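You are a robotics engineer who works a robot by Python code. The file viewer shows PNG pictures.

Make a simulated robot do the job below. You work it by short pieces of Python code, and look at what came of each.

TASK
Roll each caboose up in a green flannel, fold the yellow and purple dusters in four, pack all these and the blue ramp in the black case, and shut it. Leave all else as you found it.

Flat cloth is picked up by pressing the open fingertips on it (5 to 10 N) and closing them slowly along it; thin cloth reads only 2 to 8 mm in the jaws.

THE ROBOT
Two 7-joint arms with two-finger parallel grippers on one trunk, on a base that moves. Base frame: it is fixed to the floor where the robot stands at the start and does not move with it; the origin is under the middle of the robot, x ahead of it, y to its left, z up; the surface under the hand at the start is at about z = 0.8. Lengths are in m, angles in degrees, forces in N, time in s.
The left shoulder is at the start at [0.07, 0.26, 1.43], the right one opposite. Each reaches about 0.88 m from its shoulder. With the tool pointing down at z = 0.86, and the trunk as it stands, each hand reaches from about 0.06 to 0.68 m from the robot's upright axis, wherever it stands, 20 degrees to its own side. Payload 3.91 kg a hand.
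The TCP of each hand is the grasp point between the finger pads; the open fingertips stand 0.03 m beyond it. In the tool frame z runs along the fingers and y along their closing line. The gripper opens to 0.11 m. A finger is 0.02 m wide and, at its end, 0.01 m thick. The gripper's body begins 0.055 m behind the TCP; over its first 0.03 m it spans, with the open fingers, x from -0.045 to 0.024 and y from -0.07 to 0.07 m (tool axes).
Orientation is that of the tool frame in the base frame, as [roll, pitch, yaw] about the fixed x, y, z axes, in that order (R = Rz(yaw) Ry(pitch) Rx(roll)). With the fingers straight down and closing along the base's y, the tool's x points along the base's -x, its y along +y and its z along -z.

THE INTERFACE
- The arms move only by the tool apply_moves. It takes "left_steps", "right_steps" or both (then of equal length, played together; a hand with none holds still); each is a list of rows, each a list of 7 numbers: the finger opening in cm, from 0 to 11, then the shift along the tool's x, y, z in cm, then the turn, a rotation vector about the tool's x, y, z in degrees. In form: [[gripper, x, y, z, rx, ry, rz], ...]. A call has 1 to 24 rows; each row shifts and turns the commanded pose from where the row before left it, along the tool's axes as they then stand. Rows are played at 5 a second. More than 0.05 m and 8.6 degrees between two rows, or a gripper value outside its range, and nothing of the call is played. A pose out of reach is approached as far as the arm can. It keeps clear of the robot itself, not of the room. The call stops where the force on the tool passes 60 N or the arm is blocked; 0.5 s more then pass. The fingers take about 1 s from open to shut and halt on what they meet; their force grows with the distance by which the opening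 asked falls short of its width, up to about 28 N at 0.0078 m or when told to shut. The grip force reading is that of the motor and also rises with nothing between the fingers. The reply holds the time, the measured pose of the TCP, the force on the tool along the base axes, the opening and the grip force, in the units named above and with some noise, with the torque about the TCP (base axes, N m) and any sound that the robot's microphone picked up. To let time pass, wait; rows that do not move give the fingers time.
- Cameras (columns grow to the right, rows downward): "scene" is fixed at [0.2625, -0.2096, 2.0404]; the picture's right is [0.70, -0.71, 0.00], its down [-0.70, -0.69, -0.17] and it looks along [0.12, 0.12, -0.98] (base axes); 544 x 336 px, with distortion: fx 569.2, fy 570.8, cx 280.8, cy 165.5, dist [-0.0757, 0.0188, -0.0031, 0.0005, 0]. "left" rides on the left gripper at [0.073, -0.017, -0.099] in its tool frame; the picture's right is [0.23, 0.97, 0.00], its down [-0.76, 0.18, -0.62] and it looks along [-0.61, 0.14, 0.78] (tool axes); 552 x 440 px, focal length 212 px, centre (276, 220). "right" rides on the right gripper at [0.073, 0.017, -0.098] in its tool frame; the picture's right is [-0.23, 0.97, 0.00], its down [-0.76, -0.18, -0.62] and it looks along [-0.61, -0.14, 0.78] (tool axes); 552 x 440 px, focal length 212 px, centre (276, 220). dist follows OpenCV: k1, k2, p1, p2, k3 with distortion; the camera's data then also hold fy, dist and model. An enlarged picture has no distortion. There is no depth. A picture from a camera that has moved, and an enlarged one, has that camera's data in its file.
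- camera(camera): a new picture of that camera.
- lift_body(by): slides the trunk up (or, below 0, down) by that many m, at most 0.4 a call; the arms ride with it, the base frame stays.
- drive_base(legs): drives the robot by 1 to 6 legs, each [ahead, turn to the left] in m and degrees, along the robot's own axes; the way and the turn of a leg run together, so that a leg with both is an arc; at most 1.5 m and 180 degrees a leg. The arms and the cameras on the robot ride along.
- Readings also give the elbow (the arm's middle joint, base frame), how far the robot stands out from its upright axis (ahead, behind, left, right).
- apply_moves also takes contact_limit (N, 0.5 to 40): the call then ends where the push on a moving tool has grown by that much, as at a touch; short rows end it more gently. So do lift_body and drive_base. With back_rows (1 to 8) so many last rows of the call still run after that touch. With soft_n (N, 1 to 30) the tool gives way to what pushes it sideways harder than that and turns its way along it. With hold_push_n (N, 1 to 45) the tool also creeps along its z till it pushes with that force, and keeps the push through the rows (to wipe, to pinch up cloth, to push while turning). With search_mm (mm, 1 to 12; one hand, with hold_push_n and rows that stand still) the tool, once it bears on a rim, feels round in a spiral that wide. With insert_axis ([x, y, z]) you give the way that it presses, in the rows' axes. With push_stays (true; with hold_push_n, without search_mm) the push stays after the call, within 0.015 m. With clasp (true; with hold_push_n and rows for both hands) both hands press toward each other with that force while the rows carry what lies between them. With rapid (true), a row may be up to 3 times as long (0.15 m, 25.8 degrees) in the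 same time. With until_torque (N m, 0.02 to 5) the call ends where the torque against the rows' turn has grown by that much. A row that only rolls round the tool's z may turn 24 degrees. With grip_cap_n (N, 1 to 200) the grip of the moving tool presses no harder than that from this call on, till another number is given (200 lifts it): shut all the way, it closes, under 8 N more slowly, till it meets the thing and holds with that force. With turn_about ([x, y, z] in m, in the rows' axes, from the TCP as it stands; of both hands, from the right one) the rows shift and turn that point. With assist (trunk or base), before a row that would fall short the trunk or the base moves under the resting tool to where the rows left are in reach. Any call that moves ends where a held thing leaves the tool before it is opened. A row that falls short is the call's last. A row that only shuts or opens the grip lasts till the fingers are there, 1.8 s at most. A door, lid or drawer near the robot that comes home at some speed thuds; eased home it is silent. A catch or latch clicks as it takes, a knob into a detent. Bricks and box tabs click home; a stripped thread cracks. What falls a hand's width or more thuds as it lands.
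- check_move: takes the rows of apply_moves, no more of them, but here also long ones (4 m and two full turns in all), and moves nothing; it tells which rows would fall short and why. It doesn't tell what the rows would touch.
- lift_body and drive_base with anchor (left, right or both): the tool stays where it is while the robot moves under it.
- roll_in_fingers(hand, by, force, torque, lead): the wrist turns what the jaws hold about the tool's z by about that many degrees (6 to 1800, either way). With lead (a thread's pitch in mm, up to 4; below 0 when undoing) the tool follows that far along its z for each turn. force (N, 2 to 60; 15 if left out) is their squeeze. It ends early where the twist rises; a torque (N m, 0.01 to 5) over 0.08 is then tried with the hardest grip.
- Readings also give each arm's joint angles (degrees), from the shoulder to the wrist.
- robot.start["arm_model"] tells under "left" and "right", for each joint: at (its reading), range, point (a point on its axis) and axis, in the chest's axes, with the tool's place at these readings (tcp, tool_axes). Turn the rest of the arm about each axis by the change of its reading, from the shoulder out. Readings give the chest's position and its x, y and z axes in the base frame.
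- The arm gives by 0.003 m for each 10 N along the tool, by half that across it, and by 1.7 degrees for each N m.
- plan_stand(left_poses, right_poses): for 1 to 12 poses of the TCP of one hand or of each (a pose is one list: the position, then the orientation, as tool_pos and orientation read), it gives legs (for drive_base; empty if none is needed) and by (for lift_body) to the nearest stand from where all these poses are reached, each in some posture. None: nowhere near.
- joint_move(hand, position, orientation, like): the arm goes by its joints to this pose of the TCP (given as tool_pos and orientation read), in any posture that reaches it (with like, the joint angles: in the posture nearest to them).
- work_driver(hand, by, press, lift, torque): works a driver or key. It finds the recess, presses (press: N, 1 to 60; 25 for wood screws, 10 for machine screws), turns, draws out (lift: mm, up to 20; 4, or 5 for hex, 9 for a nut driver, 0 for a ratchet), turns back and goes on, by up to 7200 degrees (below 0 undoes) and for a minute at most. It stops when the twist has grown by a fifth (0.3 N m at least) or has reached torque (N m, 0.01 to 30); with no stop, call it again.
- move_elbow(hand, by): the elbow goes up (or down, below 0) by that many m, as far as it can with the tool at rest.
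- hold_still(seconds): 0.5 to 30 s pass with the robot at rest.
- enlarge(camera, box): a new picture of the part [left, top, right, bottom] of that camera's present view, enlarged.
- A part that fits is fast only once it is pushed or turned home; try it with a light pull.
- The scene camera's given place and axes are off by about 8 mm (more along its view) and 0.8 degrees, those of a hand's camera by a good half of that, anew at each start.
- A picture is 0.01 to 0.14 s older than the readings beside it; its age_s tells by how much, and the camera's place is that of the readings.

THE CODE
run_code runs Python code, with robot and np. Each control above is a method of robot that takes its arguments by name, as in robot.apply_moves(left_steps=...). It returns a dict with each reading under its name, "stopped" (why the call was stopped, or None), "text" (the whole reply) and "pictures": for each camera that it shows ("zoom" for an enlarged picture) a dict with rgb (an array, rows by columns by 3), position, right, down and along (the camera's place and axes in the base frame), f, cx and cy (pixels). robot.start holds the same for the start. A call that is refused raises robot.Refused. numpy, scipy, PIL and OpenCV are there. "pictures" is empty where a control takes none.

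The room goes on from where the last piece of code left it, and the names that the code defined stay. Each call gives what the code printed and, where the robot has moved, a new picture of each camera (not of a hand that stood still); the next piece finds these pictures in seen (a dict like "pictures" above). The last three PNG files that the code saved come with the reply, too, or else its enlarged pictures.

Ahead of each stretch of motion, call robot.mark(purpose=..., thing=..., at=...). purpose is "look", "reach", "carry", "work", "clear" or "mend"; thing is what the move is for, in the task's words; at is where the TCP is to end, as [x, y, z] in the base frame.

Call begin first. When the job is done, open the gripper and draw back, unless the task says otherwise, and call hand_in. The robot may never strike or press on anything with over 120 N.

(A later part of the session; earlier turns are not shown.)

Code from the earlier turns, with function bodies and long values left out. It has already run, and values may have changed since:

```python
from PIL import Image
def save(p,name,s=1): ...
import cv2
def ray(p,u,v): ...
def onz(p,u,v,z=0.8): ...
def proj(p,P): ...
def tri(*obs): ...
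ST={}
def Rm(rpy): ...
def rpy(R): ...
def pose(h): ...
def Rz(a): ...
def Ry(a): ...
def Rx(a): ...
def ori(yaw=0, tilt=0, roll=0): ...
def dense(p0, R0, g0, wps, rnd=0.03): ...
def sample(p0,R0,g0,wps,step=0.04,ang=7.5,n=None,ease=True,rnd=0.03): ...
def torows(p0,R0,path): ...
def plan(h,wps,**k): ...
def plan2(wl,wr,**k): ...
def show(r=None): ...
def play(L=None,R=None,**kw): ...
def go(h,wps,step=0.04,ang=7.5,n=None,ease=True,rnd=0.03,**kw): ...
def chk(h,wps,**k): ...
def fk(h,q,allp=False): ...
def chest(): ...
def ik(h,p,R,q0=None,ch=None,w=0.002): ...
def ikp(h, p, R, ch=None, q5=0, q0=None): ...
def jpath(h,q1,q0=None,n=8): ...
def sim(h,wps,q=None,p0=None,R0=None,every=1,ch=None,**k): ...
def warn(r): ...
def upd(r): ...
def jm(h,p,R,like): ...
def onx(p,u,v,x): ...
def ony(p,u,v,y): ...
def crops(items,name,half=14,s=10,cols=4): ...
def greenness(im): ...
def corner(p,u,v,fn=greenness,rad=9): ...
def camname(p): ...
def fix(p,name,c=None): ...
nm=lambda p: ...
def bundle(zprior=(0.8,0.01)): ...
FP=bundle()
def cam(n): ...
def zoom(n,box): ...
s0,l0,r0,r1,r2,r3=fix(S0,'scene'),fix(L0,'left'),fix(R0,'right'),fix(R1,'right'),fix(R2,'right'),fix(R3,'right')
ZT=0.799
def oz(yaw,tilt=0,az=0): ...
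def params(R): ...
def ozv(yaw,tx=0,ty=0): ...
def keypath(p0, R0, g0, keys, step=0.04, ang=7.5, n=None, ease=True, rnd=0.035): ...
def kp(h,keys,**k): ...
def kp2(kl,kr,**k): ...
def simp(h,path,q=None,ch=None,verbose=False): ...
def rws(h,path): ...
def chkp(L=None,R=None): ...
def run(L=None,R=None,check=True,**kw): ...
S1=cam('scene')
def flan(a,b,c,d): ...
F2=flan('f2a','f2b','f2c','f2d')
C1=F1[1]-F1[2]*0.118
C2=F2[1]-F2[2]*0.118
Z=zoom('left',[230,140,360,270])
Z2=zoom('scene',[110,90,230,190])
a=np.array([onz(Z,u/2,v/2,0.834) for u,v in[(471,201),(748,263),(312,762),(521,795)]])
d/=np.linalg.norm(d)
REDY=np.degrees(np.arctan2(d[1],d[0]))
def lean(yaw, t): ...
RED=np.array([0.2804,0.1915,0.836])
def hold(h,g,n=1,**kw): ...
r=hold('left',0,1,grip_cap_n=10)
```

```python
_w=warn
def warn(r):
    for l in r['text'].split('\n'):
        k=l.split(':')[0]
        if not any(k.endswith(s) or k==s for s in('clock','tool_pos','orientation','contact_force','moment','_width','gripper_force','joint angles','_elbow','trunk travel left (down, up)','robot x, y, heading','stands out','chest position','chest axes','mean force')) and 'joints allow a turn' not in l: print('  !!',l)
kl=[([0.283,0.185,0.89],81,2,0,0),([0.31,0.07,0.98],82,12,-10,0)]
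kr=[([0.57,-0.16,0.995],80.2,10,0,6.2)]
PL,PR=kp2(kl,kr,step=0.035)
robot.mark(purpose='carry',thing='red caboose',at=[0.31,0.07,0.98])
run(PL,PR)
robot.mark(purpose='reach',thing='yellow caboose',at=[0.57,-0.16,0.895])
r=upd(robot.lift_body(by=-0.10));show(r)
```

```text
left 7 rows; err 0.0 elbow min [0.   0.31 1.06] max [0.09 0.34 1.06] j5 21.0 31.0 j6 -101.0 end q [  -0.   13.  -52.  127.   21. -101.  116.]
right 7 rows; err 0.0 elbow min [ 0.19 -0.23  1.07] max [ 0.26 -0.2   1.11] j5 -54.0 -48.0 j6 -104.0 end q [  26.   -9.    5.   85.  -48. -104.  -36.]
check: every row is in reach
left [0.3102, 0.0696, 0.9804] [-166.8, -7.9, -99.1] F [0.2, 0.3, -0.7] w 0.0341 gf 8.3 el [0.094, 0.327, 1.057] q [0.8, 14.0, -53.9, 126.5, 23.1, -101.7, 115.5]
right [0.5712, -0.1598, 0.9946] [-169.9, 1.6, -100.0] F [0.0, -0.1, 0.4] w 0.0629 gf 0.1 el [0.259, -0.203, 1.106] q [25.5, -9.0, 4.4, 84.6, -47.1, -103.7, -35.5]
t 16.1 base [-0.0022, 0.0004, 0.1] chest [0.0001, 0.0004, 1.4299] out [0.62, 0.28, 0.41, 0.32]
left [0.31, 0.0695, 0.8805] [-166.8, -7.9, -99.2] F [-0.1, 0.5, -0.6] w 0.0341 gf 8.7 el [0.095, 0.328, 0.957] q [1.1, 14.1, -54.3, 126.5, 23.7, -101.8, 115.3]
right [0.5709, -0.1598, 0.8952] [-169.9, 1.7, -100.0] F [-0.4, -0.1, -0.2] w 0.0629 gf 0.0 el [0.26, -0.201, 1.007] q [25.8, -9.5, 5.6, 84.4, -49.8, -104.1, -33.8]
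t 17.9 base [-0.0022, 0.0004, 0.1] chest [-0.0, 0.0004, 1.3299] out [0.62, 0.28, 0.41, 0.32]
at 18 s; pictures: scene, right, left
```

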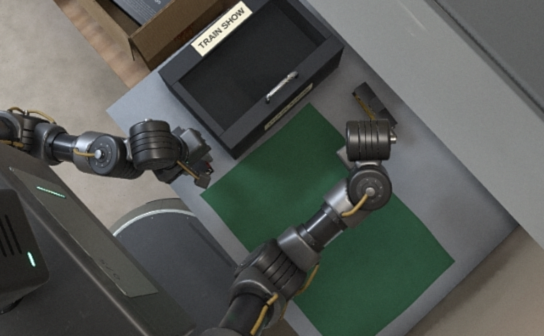

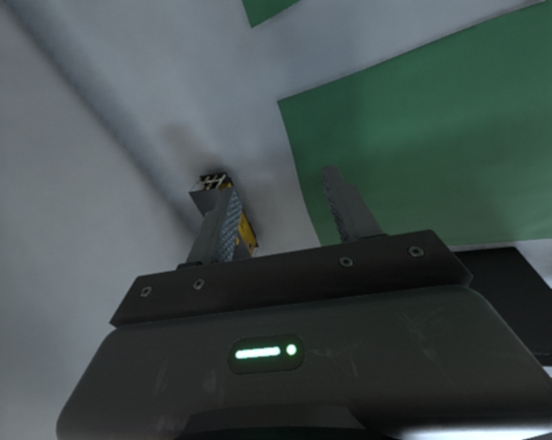

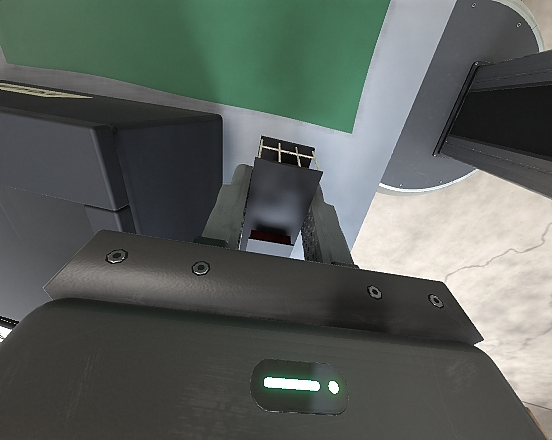

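```python
R4=cam('right');L2=cam('left')
print(onz(R4,188.5,192,0.834),onz(R4,278,101,ZT),FP['f1c'],onz(R4,252,27,ZT),FP['f2b'])
print('wall',onz(R4,0,10,ZT),onz(R4,100,125,ZT),onz(R4,190,229,ZT))
YEL=np.array([0.673,-0.108,0.839]);YY=80.3
tx,ty=10*np.cos(np.radians(-9.7)),10*np.sin(np.radians(-9.7))
robot.mark(purpose='reach',thing='yellow caboose',at=list(YEL))
run(R=kp('right',[([0.664,-0.107,0.888],YY,tx,ty,6.2)],step=0.035))
R5=cam('right');Z=zoom('right',[190,100,360,260]);save(Z,'a.png',2)
```

```text
[ 0.6821 -0.1639  0.834 ] [ 0.5717 -0.2013  0.799 ] [ 0.5707 -0.202   0.7983] [ 0.5706 -0.251   0.799 ] [ 0.5697 -0.2517  0.7983]
wall [ 0.7527 -0.3404  0.799 ] [ 0.755  -0.2485  0.799 ] [ 0.7596 -0.0936  0.799 ]
right 5 rows; err 0.0 elbow min [ 0.27 -0.22  1.01] max [ 0.36 -0.21  1.08] j5 -49.0 -36.0 j6 -102.0 end q [ 45.  -5. -15.  51. -36. -86. -30.]
check: every row is in reach
left [0.3103, 0.0694, 0.8801] [-166.8, -7.9, -99.2] F [0.3, 0.4, -0.6] w 0.0341 gf 8.0 el [0.095, 0.328, 0.957] q [1.1, 14.1, -54.3, 126.4, 23.7, -101.7, 115.3]
right [0.6641, -0.1069, 0.8865] [-170.2, -0.4, -99.8] F [-0.2, -0.1, 0.0] w 0.0629 gf 0.2 el [0.357, -0.219, 1.085] q [45.1, -5.1, -15.5, 50.1, -37.1, -85.2, -27.9]
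t 19.2 base [-0.0022, 0.0004, 0.1] chest [0.0003, 0.0003, 1.3299] out [0.71, 0.28, 0.41, 0.32]
at 20 s; pictures: scene, right, a.png
```

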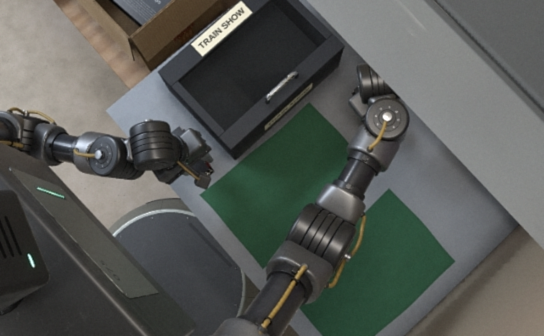

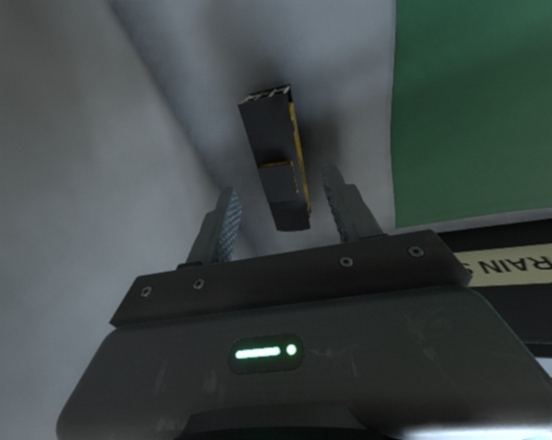

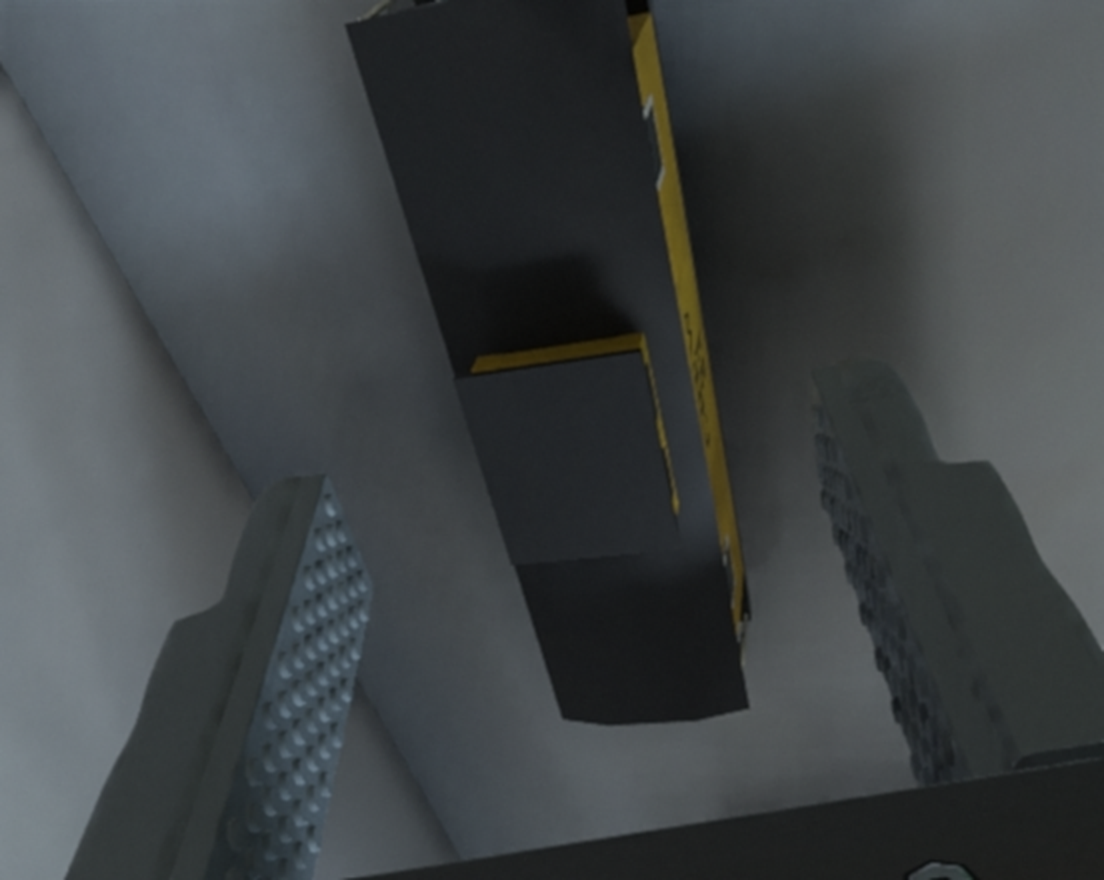

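```python
a=np.array([onz(Z,u/2,v/2,0.834) for u,v in[(346,24),(563,718),(749,708)]]);print(a,(a[0]+a[2])/2)
c=(a[0]+a[2])/2
assert np.linalg.norm(c[:2]-YEL[:2])<0.006
YEL=np.array([c[0]-0.001,c[1],0.838])
tx,ty=7.5*np.cos(np.radians(-9.7)),7.5*np.sin(np.radians(-9.7))
run(R=kp('right',[(YEL,YY,tx,ty,6.2)],step=0.02))
r=hold('right',0,1,grip_cap_n=10);show(r)
```

```text
[[ 0.6814 -0.1653  0.834 ]
 [ 0.7007 -0.0483  0.834 ]
 [ 0.6668 -0.0424  0.834 ]] [ 0.6741 -0.1038  0.834 ]
right 4 rows; err 0.0 elbow min [ 0.36 -0.22  1.09] max [ 0.38 -0.21  1.11] j5 -36.0 -28.0 j6 -83.0 end q [ 50.  -6. -21.  31. -28. -72. -35.]
check: every row is in reach
left [0.3101, 0.0693, 0.8801] [-166.8, -7.9, -99.2] F [0.4, 0.6, -0.4] w 0.0341 gf 8.4 el [0.095, 0.328, 0.957] q [1.1, 14.1, -54.3, 126.4, 23.7, -101.7, 115.3]
right [0.6726, -0.1033, 0.8384] [-172.3, 0.2, -99.3] F [-0.2, -0.2, 0.4] w 0.0629 gf 0.1 el [0.377, -0.209, 1.112] q [50.2, -6.1, -20.9, 31.3, -28.8, -71.5, -33.8]
t 20.7 base [-0.0022, 0.0004, 0.1] chest [0.0002, -0.0, 1.3299] out [0.72, 0.28, 0.41, 0.32]
left [0.3101, 0.0692, 0.8801] [-166.9, -7.9, -99.2] F [0.3, 0.2, -0.5] w 0.0341 gf 8.2 el [0.095, 0.328, 0.957] q [1.0, 14.1, -54.3, 126.4, 23.7, -101.7, 115.3]
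right [0.673, -0.1038, 0.8387] [-172.4, 0.2, -99.3] F [-0.6, -0.1, 0.2] w 0.0341 gf 8.4 el [0.378, -0.209, 1.113] q [50.4, -6.1, -20.8, 30.9, -28.7, -71.4, -33.9]
t 23.4 base [-0.0022, 0.0004, 0.1] chest [0.0001, -0.0, 1.3299] out [0.72, 0.28, 0.41, 0.32]
at 23 s; pictures: scene, right
```

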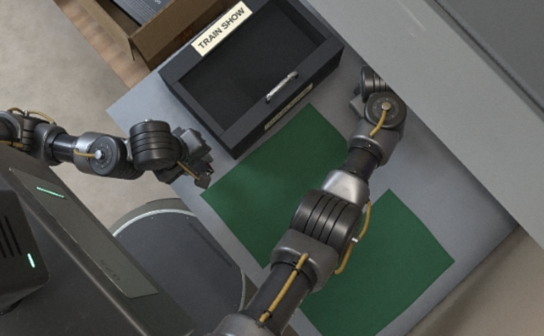

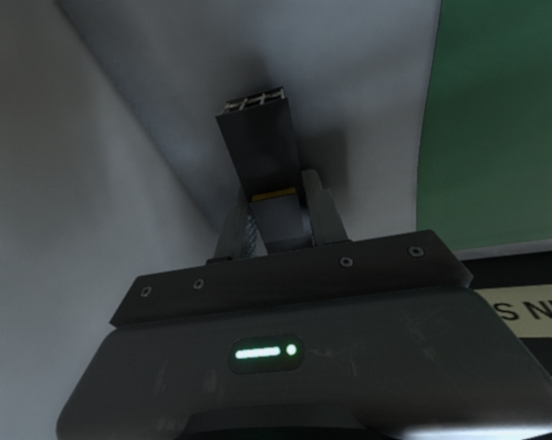

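```python
ZR=zoom('right',[180,70,360,260]);save(ZR,'a.png',2)
ZL=zoom('left',[200,110,380,270]);save(ZL,'b.png',2)
def intool(h,p,u,v,zt):
    P,R=pose(h);o,d=ray(p,u,v);o=R.T@(o-P);d=R.T@d;return o+d*(zt-o[2])/d[2]
Rr_=cam('right');Ll_=cam('left')
print(intool('right',Rr_,216,117,0.003),intool('right',Rr_,288,98,0.003))
print(intool('left',Ll_,255,158,0.002),intool('left',Ll_,323,171,0.002))
```

```text
[ 0.0588 -0.019   0.003 ] [0.0589 0.0159 0.003 ]
[ 0.026  -0.0177  0.002 ] [0.027  0.0174 0.002 ]
at 23 s; pictures: a.png, b.png
```

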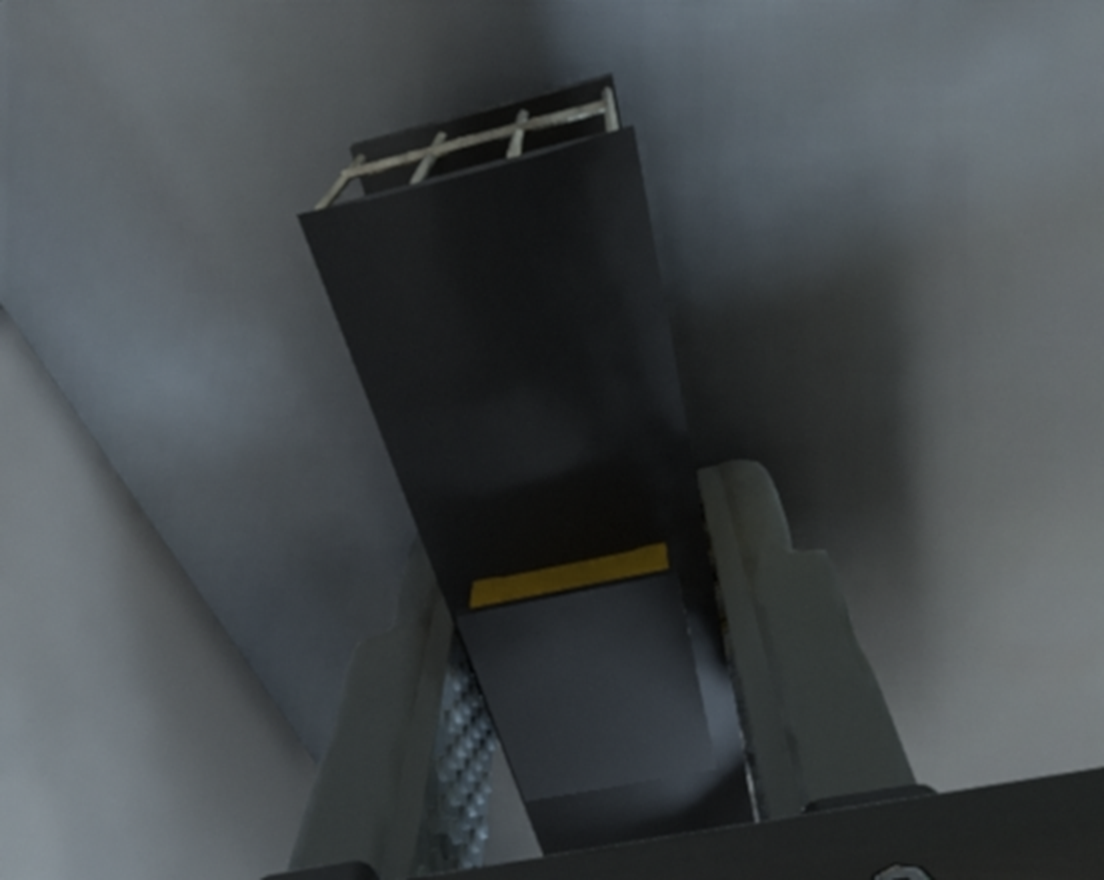

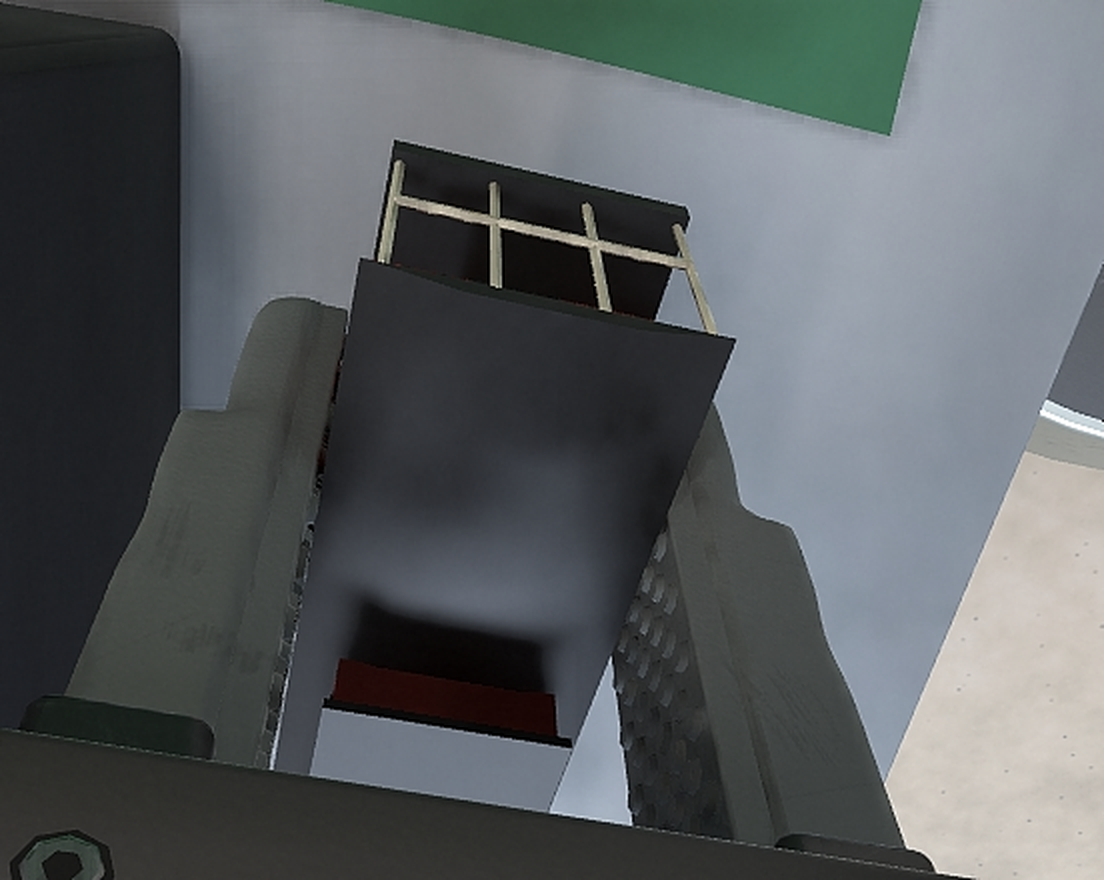

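```python
def simp(h,path,q=None,ch=None,verbose=False):
    E=[];Q=[];W=[];worst=0
    for i,(a,B,g) in enumerate(path):
        q,e,ea,pts=ik(h,a,B,q,ch=ch);E.append(pts[3]);W.append(pts[4]);Q.append(q);worst=max(worst,e)
        if verbose:print(i+1,a.round(3),q.round(0),round(e,4),'el',pts[3].round(2),'j5pt',pts[4].round(2))
    E=np.array(E);Q=np.array(Q);W=np.array(W)
    print(h,len(path),'rows; err',round(worst,4),'elbow',E.min(0).round(2),E.max(0).round(2),'j5pt y',W[:,1].min().round(2),'j5',Q[:,4].min().round(),Q[:,4].max().round(),'j6',Q[:,5].min().round(),'end q',q.round())
    return q,worst,E
pa=kp('right',[([0.668,-0.105,0.862],YY,7.5,-1.3,0),([0.62,-0.14,0.88],81,6,0,0)],step=0.03)
qa,_,_=simp('right',pa)
T=np.array([C2[0],C2[1],0.868]);q1,e,ea,pts=ikp('right',T,oz(85.9),q5=0);print(q1,e,pts[3]);jpath('right',q1,q0=qa)
pb=keypath(*pa[-1],[(T,85.9,0,0,0)]);simp('right',pb,q=qa,verbose=True)
```

```text
right 4 rows; err 0.0 elbow [ 0.32 -0.22  1.05] [ 0.37 -0.21  1.1 ] j5pt y -0.2 j5 -45.0 -32.0 j6 -96.0 end q [ 36.  -6.  -2.  63. -45. -96. -31.]
[   8.7095    2.0352   13.0577  104.9541   -0.     -113.8995  -99.1215] 1.537909370289409e-14 [ 0.157  -0.2805  0.961 ]
0.0 tcp [ 0.62 -0.14  0.88] z [ 0.1  -0.   -0.99] el [ 0.319 -0.22   1.046] wr [ 0.6   -0.14   1.069]
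0.12 tcp [ 0.609 -0.168  0.874] z [ 0.09 -0.01 -1.  ] el [ 0.301 -0.227  1.031] wr [ 0.591 -0.166  1.063]
0.25 tcp [ 0.594 -0.197  0.868] z [ 0.08 -0.02 -1.  ] el [ 0.283 -0.235  1.017] wr [ 0.578 -0.192  1.058]
0.38 tcp [ 0.575 -0.225  0.864] z [ 0.06 -0.03 -1.  ] el [ 0.264 -0.242  1.004] wr [ 0.563 -0.219  1.054]
0.5 tcp [ 0.553 -0.253  0.861] z [ 0.05 -0.03 -1.  ] el [ 0.244 -0.25   0.993] wr [ 0.545 -0.247  1.051]
0.62 tcp [ 0.529 -0.28   0.86 ] z [ 0.03 -0.03 -1.  ] el [ 0.223 -0.258  0.983] wr [ 0.524 -0.274  1.05 ]
0.75 tcp [ 0.502 -0.305  0.861] z [ 0.01 -0.02 -1.  ] el [ 0.202 -0.265  0.974] wr [ 0.5   -0.3    1.051]
0.88 tcp [ 0.474 -0.328  0.863] z [ 0.   -0.01 -1.  ] el [ 0.179 -0.273  0.967] wr [ 0.473 -0.325  1.053]
1.0 tcp [ 0.445 -0.348  0.868] z [ 0.  0. -1.] el [ 0.157 -0.281  0.961] wr [ 0.445 -0.348  1.058]
1 [ 0.606 -0.156  0.879] [ 34.  -6.   2.  68. -48. -99. -33.] 0.0 el [ 0.31 -0.22  1.03] j5pt [ 0.54 -0.21  1.05]
2 [ 0.581 -0.186  0.877] [  30.   -8.   10.   75.  -51. -104.  -38.] 0.0 el [ 0.28 -0.21  1.02] j5pt [ 0.51 -0.24  1.04]
3 [ 0.556 -0.216  0.876] [  26.   -9.   17.   82.  -53. -108.  -44.] 0.0 el [ 0.26 -0.21  1.01] j5pt [ 0.49 -0.26  1.04]
4 [ 0.531 -0.246  0.874] [  24.  -11.   23.   88.  -54. -112.  -51.] 0.0 el [ 0.25 -0.2   1.  ] j5pt [ 0.46 -0.28  1.03]
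5 [ 0.506 -0.275  0.872] [  22.  -12.   30.   93.  -54. -114.  -58.] 0.0 el [ 0.23 -0.2   0.99] j5pt [ 0.44 -0.31  1.03]
6 [ 0.481 -0.305  0.87 ] [  18.  -11.   31.   98.  -47. -115.  -69.] 0.0 el [ 0.21 -0.2   0.98] j5pt [ 0.41 -0.32  1.03]
7 [ 0.456 -0.335  0.869] [  15.   -8.   30.  103.  -35. -115.  -81.] 0.0 el [ 0.19 -0.22  0.97] j5pt [ 0.38 -0.34  1.03]
8 [ 0.445 -0.348  0.868] [  13.   -7.   29.  104.  -29. -115.  -87.] 0.0 el [ 0.18 -0.23  0.97] j5pt [ 0.37 -0.35  1.03]
right 8 rows; err 0.0 elbow [ 0.18 -0.23  0.97] [ 0.31 -0.2   1.03] j5pt y -0.35 j5 -54.0 -29.0 j6 -115.0 end q [  13.   -7.   29.  104.  -29. -115.  -87.]
at 23 s; pictures: none, as the robot has not moved
```

```python
def CH(head,zc,x=0,y=0): return np.array([x,y,zc]),Rz(head)
print('j6 for upright tool, TCP z=0.83; columns r from shoulder')
rs=[0.2,0.25,0.3,0.35,0.4,0.45,0.5,0.55,0.6,0.65]
print('     ',rs)
for zc in(1.43,1.40,1.37,1.33,1.28):
    o=[]
    for r_ in rs:
        q,e,ea,pts=ikp('right',[0.07+r_,-0.26,0.83],oz(0),ch=CH(0,zc),q0=[0,0,0,90,0,-90,0]);o.append(f'{q[5]:.0f}/{q[3]:.0f}' if e<0.001 else '  x')
    print(zc,o)
```

```text
j6 for upright tool, TCP z=0.83; columns r from shoulder
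      [0.2, 0.25, 0.3, 0.35, 0.4, 0.45, 0.5, 0.55, 0.6, 0.65]
1.43 ['-87/108', '-89/103', '-90/96', '-90/88', '-88/79', '-85/67', '-79/52', '-66/24', '  x', '  x']
1.4 ['-93/114', '-95/109', '-96/102', '-95/94', '-94/85', '-91/74', '-86/60', '-77/40', '  x', '  x']
1.37 ['-98/120', '-100/114', '-101/107', '-101/99', '-99/90', '-96/80', '-92/67', '-85/49', '  x', '  x']
1.33 ['-106/127', '-108/121', '-109/114', '-108/106', '-106/97', '-104/86', '-99/74', '-93/58', '-82/35', '  x']
1.28 ['-115/135', '  x', '  x', '  x', '-115/104', '-112/93', '-108/81', '-102/67', '-93/48', '  x']
at 23 s; pictures: none, as the robot has not moved
```

```python
T=np.array([C2[0],C2[1],0.862])
robot.mark(purpose='carry',thing='yellow caboose',at=[C2[0],C2[1],0.84])
run(R=kp('right',[([0.668,-0.105,0.858],YY,7.5,-1.3,0),([0.60,-0.16,0.865],81,6,0,0)],step=0.035))
r=upd(robot.lift_body(by=0.10));show(r)
q1,e,ea,pts=ikp('right',T,oz(85.9),q5=0);print(q1,e,pts[3]);jpath('right',q1)
r=jm('right',T,oz(85.9),q1);show(r)
R6=cam('right');save(R6,'a.png',2)
```

```text
right 4 rows; err 0.0 elbow [ 0.3  -0.23  1.03] [ 0.37 -0.22  1.1 ] j5pt y -0.22 j5 -47.0 -33.0 j6 -97.0 end q [ 32.  -5.   1.  68. -47. -97. -32.]
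check: every row is in reach
left [0.3102, 0.0691, 0.88] [-166.9, -7.9, -99.2] F [0.3, 0.4, -0.4] w 0.0341 gf 8.3 el [0.095, 0.328, 0.957] q [1.0, 14.1, -54.3, 126.4, 23.8, -101.7, 115.2]
right [0.5992, -0.16, 0.8642] [-174.1, 0.8, -99.2] F [0.1, -0.2, -0.7] w 0.0341 gf 8.1 el [0.3, -0.227, 1.03] q [32.8, -5.0, 1.1, 67.3, -51.8, -96.6, -27.8]
t 24.7 base [-0.0022, 0.0004, 0.1] chest [0.0004, -0.0, 1.3299] out [0.65, 0.28, 0.41, 0.32]
left [0.3105, 0.0691, 0.9793] [-166.9, -7.9, -99.1] F [0.1, 0.4, -0.3] w 0.0341 gf 8.5 el [0.094, 0.327, 1.058] q [0.9, 14.0, -54.2, 126.2, 23.8, -101.5, 115.0]
right [0.5989, -0.1602, 0.9635] [-174.2, 0.7, -99.2] F [-0.4, -0.3, -0.9] w 0.0341 gf 8.1 el [0.299, -0.228, 1.13] q [32.6, -5.0, 0.8, 67.3, -51.1, -96.5, -28.3]
t 26.4 base [-0.0022, 0.0004, 0.1] chest [0.0007, -0.0003, 1.4304] out [0.65, 0.28, 0.41, 0.32]
[  6.3037   1.4791  13.1079  88.1887  -0.     -94.6466 -99.1   ] 9.396555740482994e-14 [ 0.142  -0.2771  1.0579]
0.0 tcp [ 0.599 -0.16   0.963] z [ 0.1  -0.   -0.99] el [ 0.3   -0.228  1.129] wr [ 0.579 -0.159  1.152]
0.12 tcp [ 0.586 -0.179  0.946] z [ 0.08  0.01 -1.  ] el [ 0.282 -0.234  1.116] wr [ 0.571 -0.181  1.136]
0.25 tcp [ 0.572 -0.201  0.93 ] z [ 0.06  0.02 -1.  ] el [ 0.264 -0.24   1.104] wr [ 0.56  -0.204  1.12 ]
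0.38 tcp [ 0.556 -0.223  0.915] z [ 0.05  0.02 -1.  ] el [ 0.245 -0.246  1.094] wr [ 0.546 -0.227  1.105]
0.5 tcp [ 0.537 -0.247  0.902] z [ 0.03  0.02 -1.  ] el [ 0.225 -0.252  1.084] wr [ 0.531 -0.251  1.091]
0.62 tcp [ 0.517 -0.271  0.889] z [ 0.02  0.02 -1.  ] el [ 0.205 -0.259  1.075] wr [ 0.513 -0.276  1.079]
0.75 tcp [ 0.495 -0.297  0.878] z [ 0.01  0.02 -1.  ] el [ 0.185 -0.265  1.068] wr [ 0.492 -0.3    1.068]
0.88 tcp [ 0.471 -0.322  0.869] z [ 0.01  0.01 -1.  ] el [ 0.163 -0.271  1.062] wr [ 0.469 -0.324  1.059]
1.0 tcp [ 0.445 -0.348  0.862] z [ 0.  0. -1.] el [ 0.142 -0.277  1.058] wr [ 0.445 -0.348  1.052]
left [0.3102, 0.0692, 0.9799] [-166.9, -7.9, -99.2] F [0.0, 0.3, -0.7] w 0.0341 gf 8.1 el [0.095, 0.328, 1.057] q [1.0, 14.0, -54.2, 126.4, 23.8, -101.7, 115.2]
right [0.4442, -0.3478, 0.8618] [-179.8, -0.1, -94.0] F [0.0, -0.3, -0.8] w 0.0341 gf 8.0 el [0.141, -0.276, 1.057] q [6.3, 1.1, 15.3, 88.3, -7.7, -94.5, -93.6]
t 28.3 base [-0.0022, 0.0004, 0.1] chest [0.0002, -0.0001, 1.4298] out [0.5, 0.28, 0.41, 0.45]
at 28 s; pictures: scene, right, left, a.png
```

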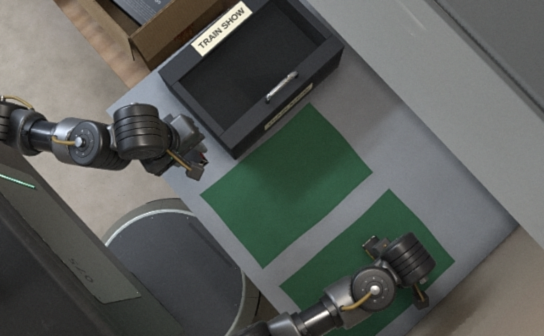

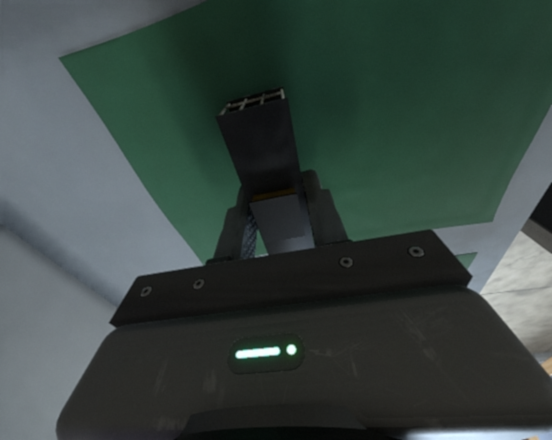

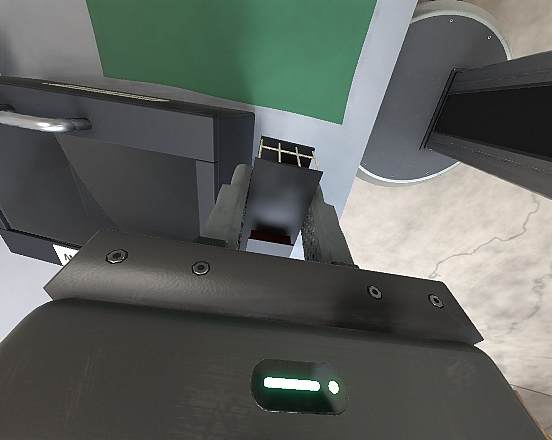

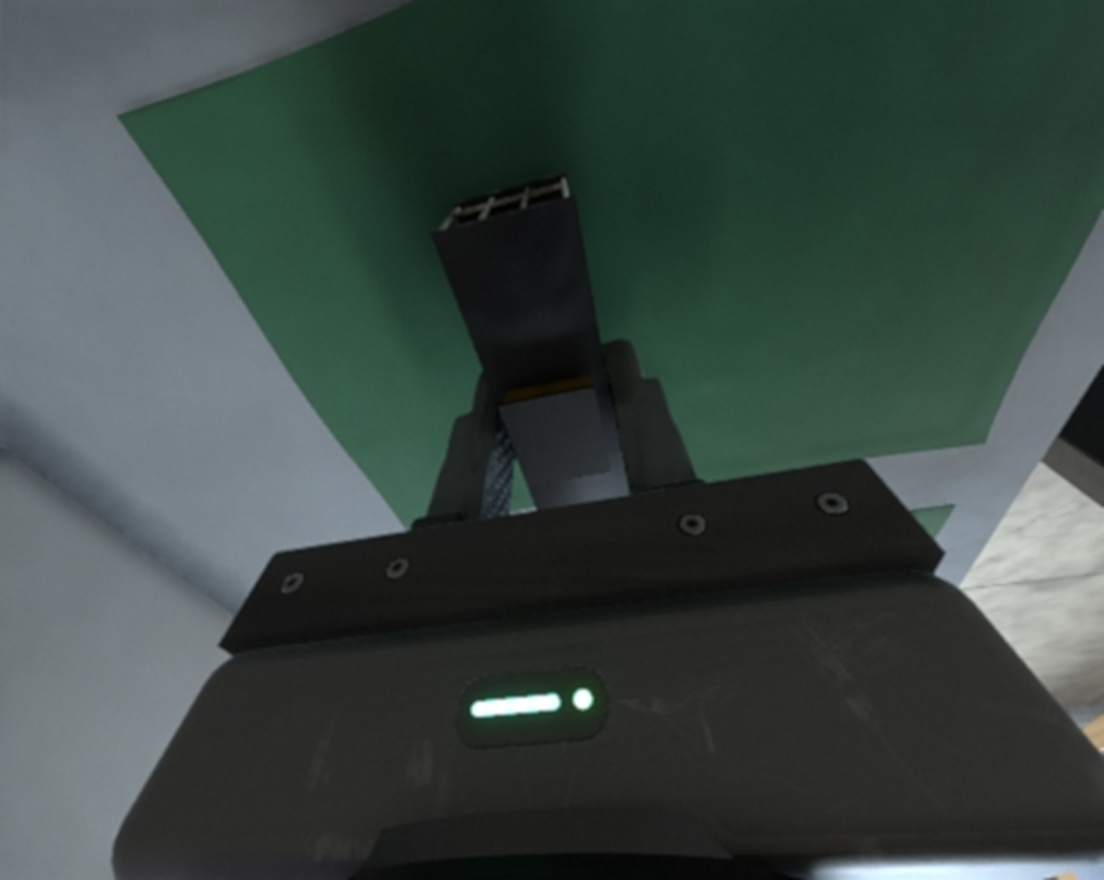

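```python
print(onz(R6,59,57.5,ZT),FP['f2c'],onz(R6,493,221,ZT),FP['f2a'])
C2=F2[1]-F2[2]*0.126
robot.mark(purpose='carry',thing='yellow caboose',at=[C2[0],C2[1],0.84])
r=run(R=kp('right',[([C2[0],C2[1],0.847],85.9,0,0,0),([C2[0],C2[1],0.835],85.9,0,0,0)],step=0.006,ease=False,rnd=0.005),contact_limit=2.5)
print(ST.get('right_mean force'))
```

```text
[ 0.5574 -0.4601  0.799 ] [ 0.5554 -0.4612  0.7983] [ 0.2514 -0.227   0.799 ] [ 0.2542 -0.229   0.7983]
right 5 rows; err 0.0 elbow [ 0.14 -0.28  1.06] [ 0.14 -0.28  1.06] j5pt y -0.34 j5 -8.0 -8.0 j6 -94.0 end q [  5.   1.  15.  84.  -8. -90. -93.]
check: every row is in reach
  !! stopped in row 5 (right hand): the force on the tool changed by as much as was asked; the commanded pose now lies on the row's line, as far along as the tool got
STOPPED: stopped in row 5 (right hand): the force on the tool changed by as much as was asked; the commanded pose now lies on the row's line, as far along as the tool got
left [0.3104, 0.0693, 0.9798] [-166.9, -7.9, -99.2] F [0.0, 0.1, -0.4] w 0.0341 gf 8.4 el [0.095, 0.328, 1.057] q [1.0, 14.0, -54.2, 126.4, 23.7, -101.7, 115.2]
right [0.4378, -0.348, 0.8382] [179.8, 0.2, -94.0] F [0.2, 0.0, 0.3] w 0.0341 gf 7.7 el [0.137, -0.277, 1.057] q [5.7, 1.3, 15.4, 84.7, -8.1, -90.8, -93.3]
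t 30.2 base [-0.0022, 0.0004, 0.1] chest [0.0003, -0.0001, 1.4298] out [0.5, 0.28, 0.41, 0.45]
[-0.3, -0.12, 0.14]
at 30 s; pictures: scene, right
```

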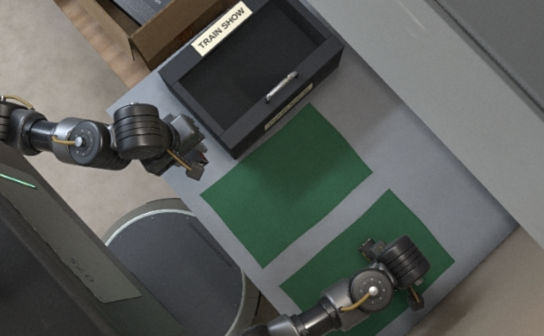

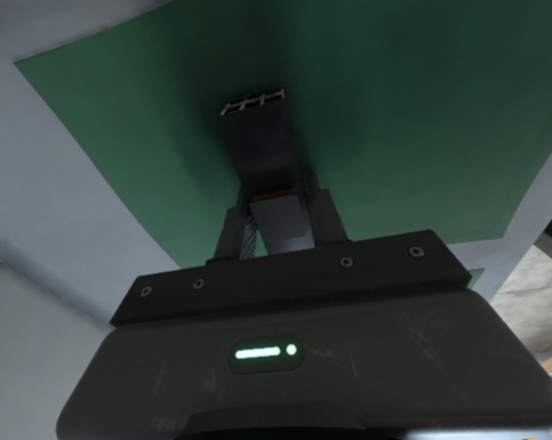

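```python
def projN(p,P):
    P=P-np.array(p['position']);x,y,z=P@p['right'],P@p['down'],P@p['along'];z=np.where(z>1e-3,z,np.nan);x=x/z;y=y/z
    if p.get('dist') is not None and np.any(p['dist']):
        k1,k2,p1,p2,k3=p['dist']; r2=x*x+y*y;f=1+k1*r2+k2*r2*r2
        x,y=x*f+2*p1*x*y+p2*(r2+2*x*x), y*f+p1*(r2+2*y*y)+2*p2*x*y
    return p['cx']+p['f']*x,p['cy']+p.get('fy',p['f'])*y
def top(p,name,xr,yr,z=None,res=0.0005,grid=0.05,gain=1.3,pts=()):
    # top view: up = +x, left = +y
    z=ZT if z is None else z
    xs=np.arange(xr[1],xr[0],-res);ys=np.arange(yr[1],yr[0],-res);X,Y=np.meshgrid(xs,ys,indexing='ij')
    u,v=projN(p,np.stack([X,Y,np.full_like(X,z)],-1))
    im=cv2.remap(p['rgb'],np.nan_to_num(u,nan=-9).astype(np.float32),np.nan_to_num(v,nan=-9).astype(np.float32),cv2.INTER_CUBIC)
    im=np.clip(im*float(gain),0,255).astype(np.uint8);ov=im.copy()
    for x in np.arange(np.ceil(xr[0]/grid)*grid,xr[1],grid):
        i=int(round((xr[1]-x)/res));cv2.line(ov,(0,i),(im.shape[1],i),(255,255,255),1);cv2.putText(im,f'{x:.2f}',(2,i-2),0,0.45,(255,60,60),1);cv2.putText(ov,f'{x:.2f}',(2,i-2),0,0.45,(255,60,60),1)
    for y in np.arange(np.ceil(yr[0]/grid)*grid,yr[1],grid):
        j=int(round((yr[1]-y)/res));cv2.line(ov,(j,0),(j,im.shape[0]),(255,255,255),1);cv2.putText(im,f'{y:.2f}',(j+2,12),0,0.45,(255,60,60),1);cv2.putText(ov,f'{y:.2f}',(j+2,12),0,0.45,(255,60,60),1)
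    im=cv2.addWeighted(im,0.75,ov,0.25,0)
    for P in pts:cv2.circle(im,(int((yr[1]-P[1])/res),int((xr[1]-P[0])/res)),4,(255,0,0),1)
    if name:Image.fromarray(im).save(name)
    return im
def edge_along(p,P0,d,fn=greenness,span=0.03,z=None):
    s=np.arange(-span,span,0.0005);P=np.array(P0)[None]+s[:,None]*np.array(d)[None];P[:,2]=ZT+0.001 if z is None else z
    u,v=projN(p,P);g=cv2.remap(fn(p['rgb']).astype(np.float32),u[None].astype(np.float32),v[None].astype(np.float32),cv2.INTER_LINEAR)[0]
    th=(g[:10].mean()+g[-10:].mean())/2;i=np.argmax((g>th)!=(g[0]>th));return P[i]
R7=cam('right')
E2=edge_along(R7,F2[1],F2[2]);print(E2,edge_along(s0,F2[1],F2[2]),F2[1])
top(S1,'b.png',(0.2,0.76),(-0.52,0.3),res=0.0008)
u2=F2[2];PIN=E2-u2*0.021;PIN[2]=0.842
p,_=pose('right')
robot.mark(purpose='reach',thing='green flannel, far edge',at=[PIN[0],PIN[1],0.83])
hold('right',5.0,1)
run(R=kp('right',[([p[0],p[1],0.892],85.9,0,0,5),([PIN[0]-0.02,PIN[1],0.885],85.9,0,0,3.2),(PIN,85.9,0,0,3.2)],step=0.035,rnd=0.02))
R8=cam('right');save(R8,'a.png',2)
```

```text
[ 0.5665 -0.3568  0.8   ] [ 0.566  -0.3567  0.8   ] [ 0.5626 -0.3565  0.7983]
right 7 rows; err 0.0 elbow [ 0.14 -0.3   1.06] [ 0.25 -0.27  1.1 ] j5pt y -0.35 j5 -8.0 -6.0 j6 -99.0 end q [ 23.   5.  11.  60.  -6. -84. -92.]
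check: every row is in reach
left [0.3098, 0.0695, 0.9801] [-166.8, -7.9, -99.2] F [0.1, 0.5, -0.2] w 0.0341 gf 8.4 el [0.095, 0.328, 1.057] q [1.0, 14.1, -54.2, 126.4, 23.7, -101.7, 115.2]
right [0.5448, -0.3556, 0.8418] [-180.0, -0.1, -94.4] F [0.0, -0.2, -0.1] w 0.0319 gf 0.0 el [0.246, -0.303, 1.096] q [23.2, 5.6, 10.4, 59.9, -7.7, -83.7, -89.7]
t 32.8 base [-0.0022, 0.0004, 0.1] chest [-0.0006, 0.0002, 1.4298] out [0.6, 0.28, 0.41, 0.45]
at 33 s; pictures: scene, right, b.png, a.png
```

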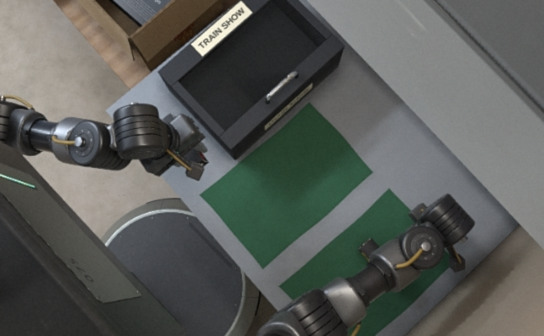

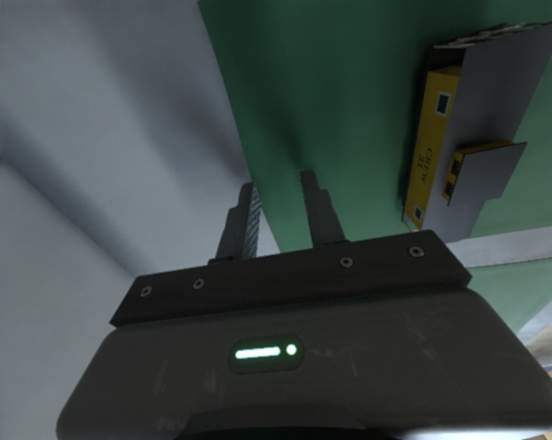

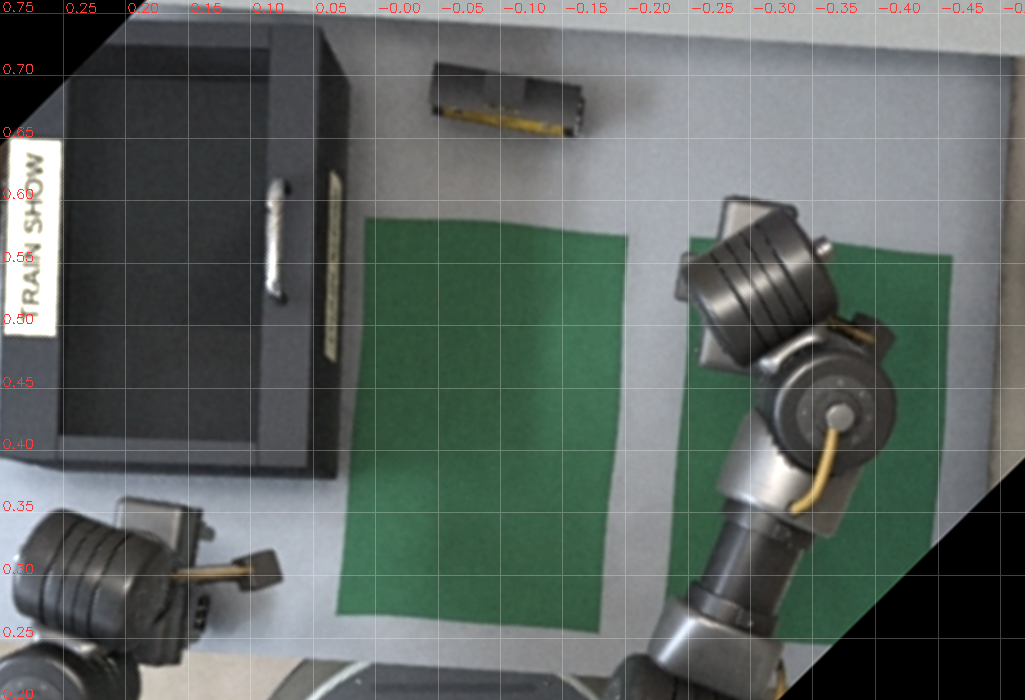

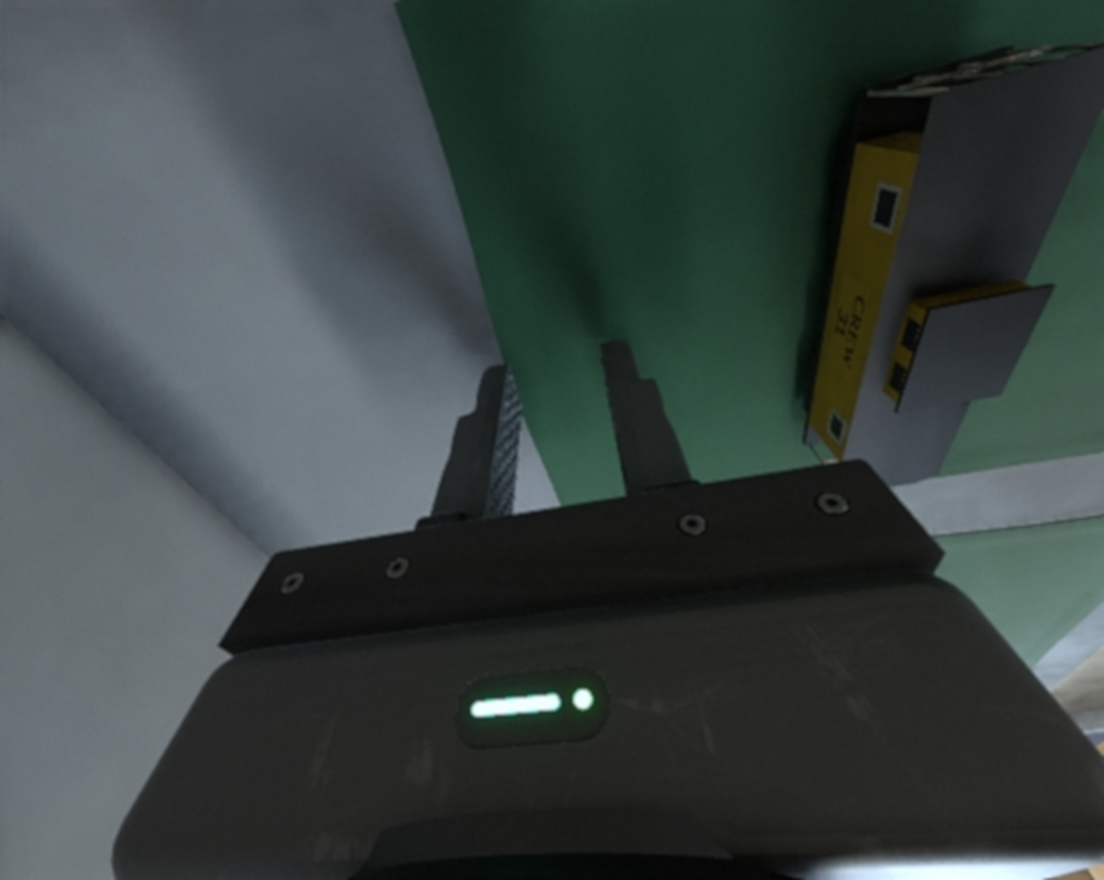

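```python
robot.mark(purpose='work',thing='green flannel: pinch the far edge',at=[PIN[0]-0.014,PIN[1],0.83])
r=play(R=[[3.2,0,0,0.6,0,0,0],[3.2,0,0,0.4,0,0,0],[3.2,0,0,0.3,0,0,0],[3.2,0,0,0.3,0,0,0]],contact_limit=3,grip_cap_n=200);show(r)
rows=[[3.2,0,0,0,0,0,0]]*2+[[3.2-0.4*i,0,0.19,0,0,0,0] for i in range(1,8)]+[[0,0,0,0,0,0,0]]*2
r=play(R=rows,hold_push_n=7);show(r)
Z=zoom('right',[180,90,400,270]);save(Z,'a.png',2)
```

```text
!! stopped in row 4 (right hand): the force on the tool changed by as much as was asked; the commanded pose now lies on the row's line, as far along as the tool got
STOPPED: stopped in row 4 (right hand): the force on the tool changed by as much as was asked; the commanded pose now lies on the row's line, as far along as the tool got
left [0.3102, 0.0693, 0.9799] [-166.9, -7.9, -99.2] F [0.5, 0.4, -0.5] w 0.0341 gf 8.6 el [0.095, 0.328, 1.057] q [1.0, 14.0, -54.2, 126.4, 23.7, -101.7, 115.2]
right [0.5462, -0.3559, 0.8315] [179.9, -0.1, -94.4] F [-0.1, -0.2, 0.4] w 0.0319 gf 0.0 el [0.25, -0.3041, 1.098] q [23.8, 5.8, 10.0, 57.0, -7.6, -81.4, -89.5]
t 34.2 base [-0.0022, 0.0004, 0.1] chest [0.0001, -0.0001, 1.4298] out [0.6, 0.28, 0.41, 0.45]
left [0.3099, 0.0696, 0.9801] [-166.8, -7.9, -99.2] F [0.4, 0.1, -0.5] w 0.0341 gf 7.9 el [0.095, 0.328, 1.057] q [1.0, 14.0, -54.2, 126.4, 23.8, -101.7, 115.2]
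right [0.5341, -0.3552, 0.8311] [-179.7, 0.1, -94.6] F [1.5, -1.4, 9.3] w 0.0062 gf 18.6 el [0.236, -0.302, 1.091] q [21.4, 5.4, 11.0, 60.7, -8.3, -82.4, -89.4]
t 36.5 base [-0.0022, 0.0004, 0.1] chest [-0.0005, 0.0004, 1.4299] out [0.59, 0.28, 0.41, 0.45]
at 37 s; pictures: scene, right, a.png
```

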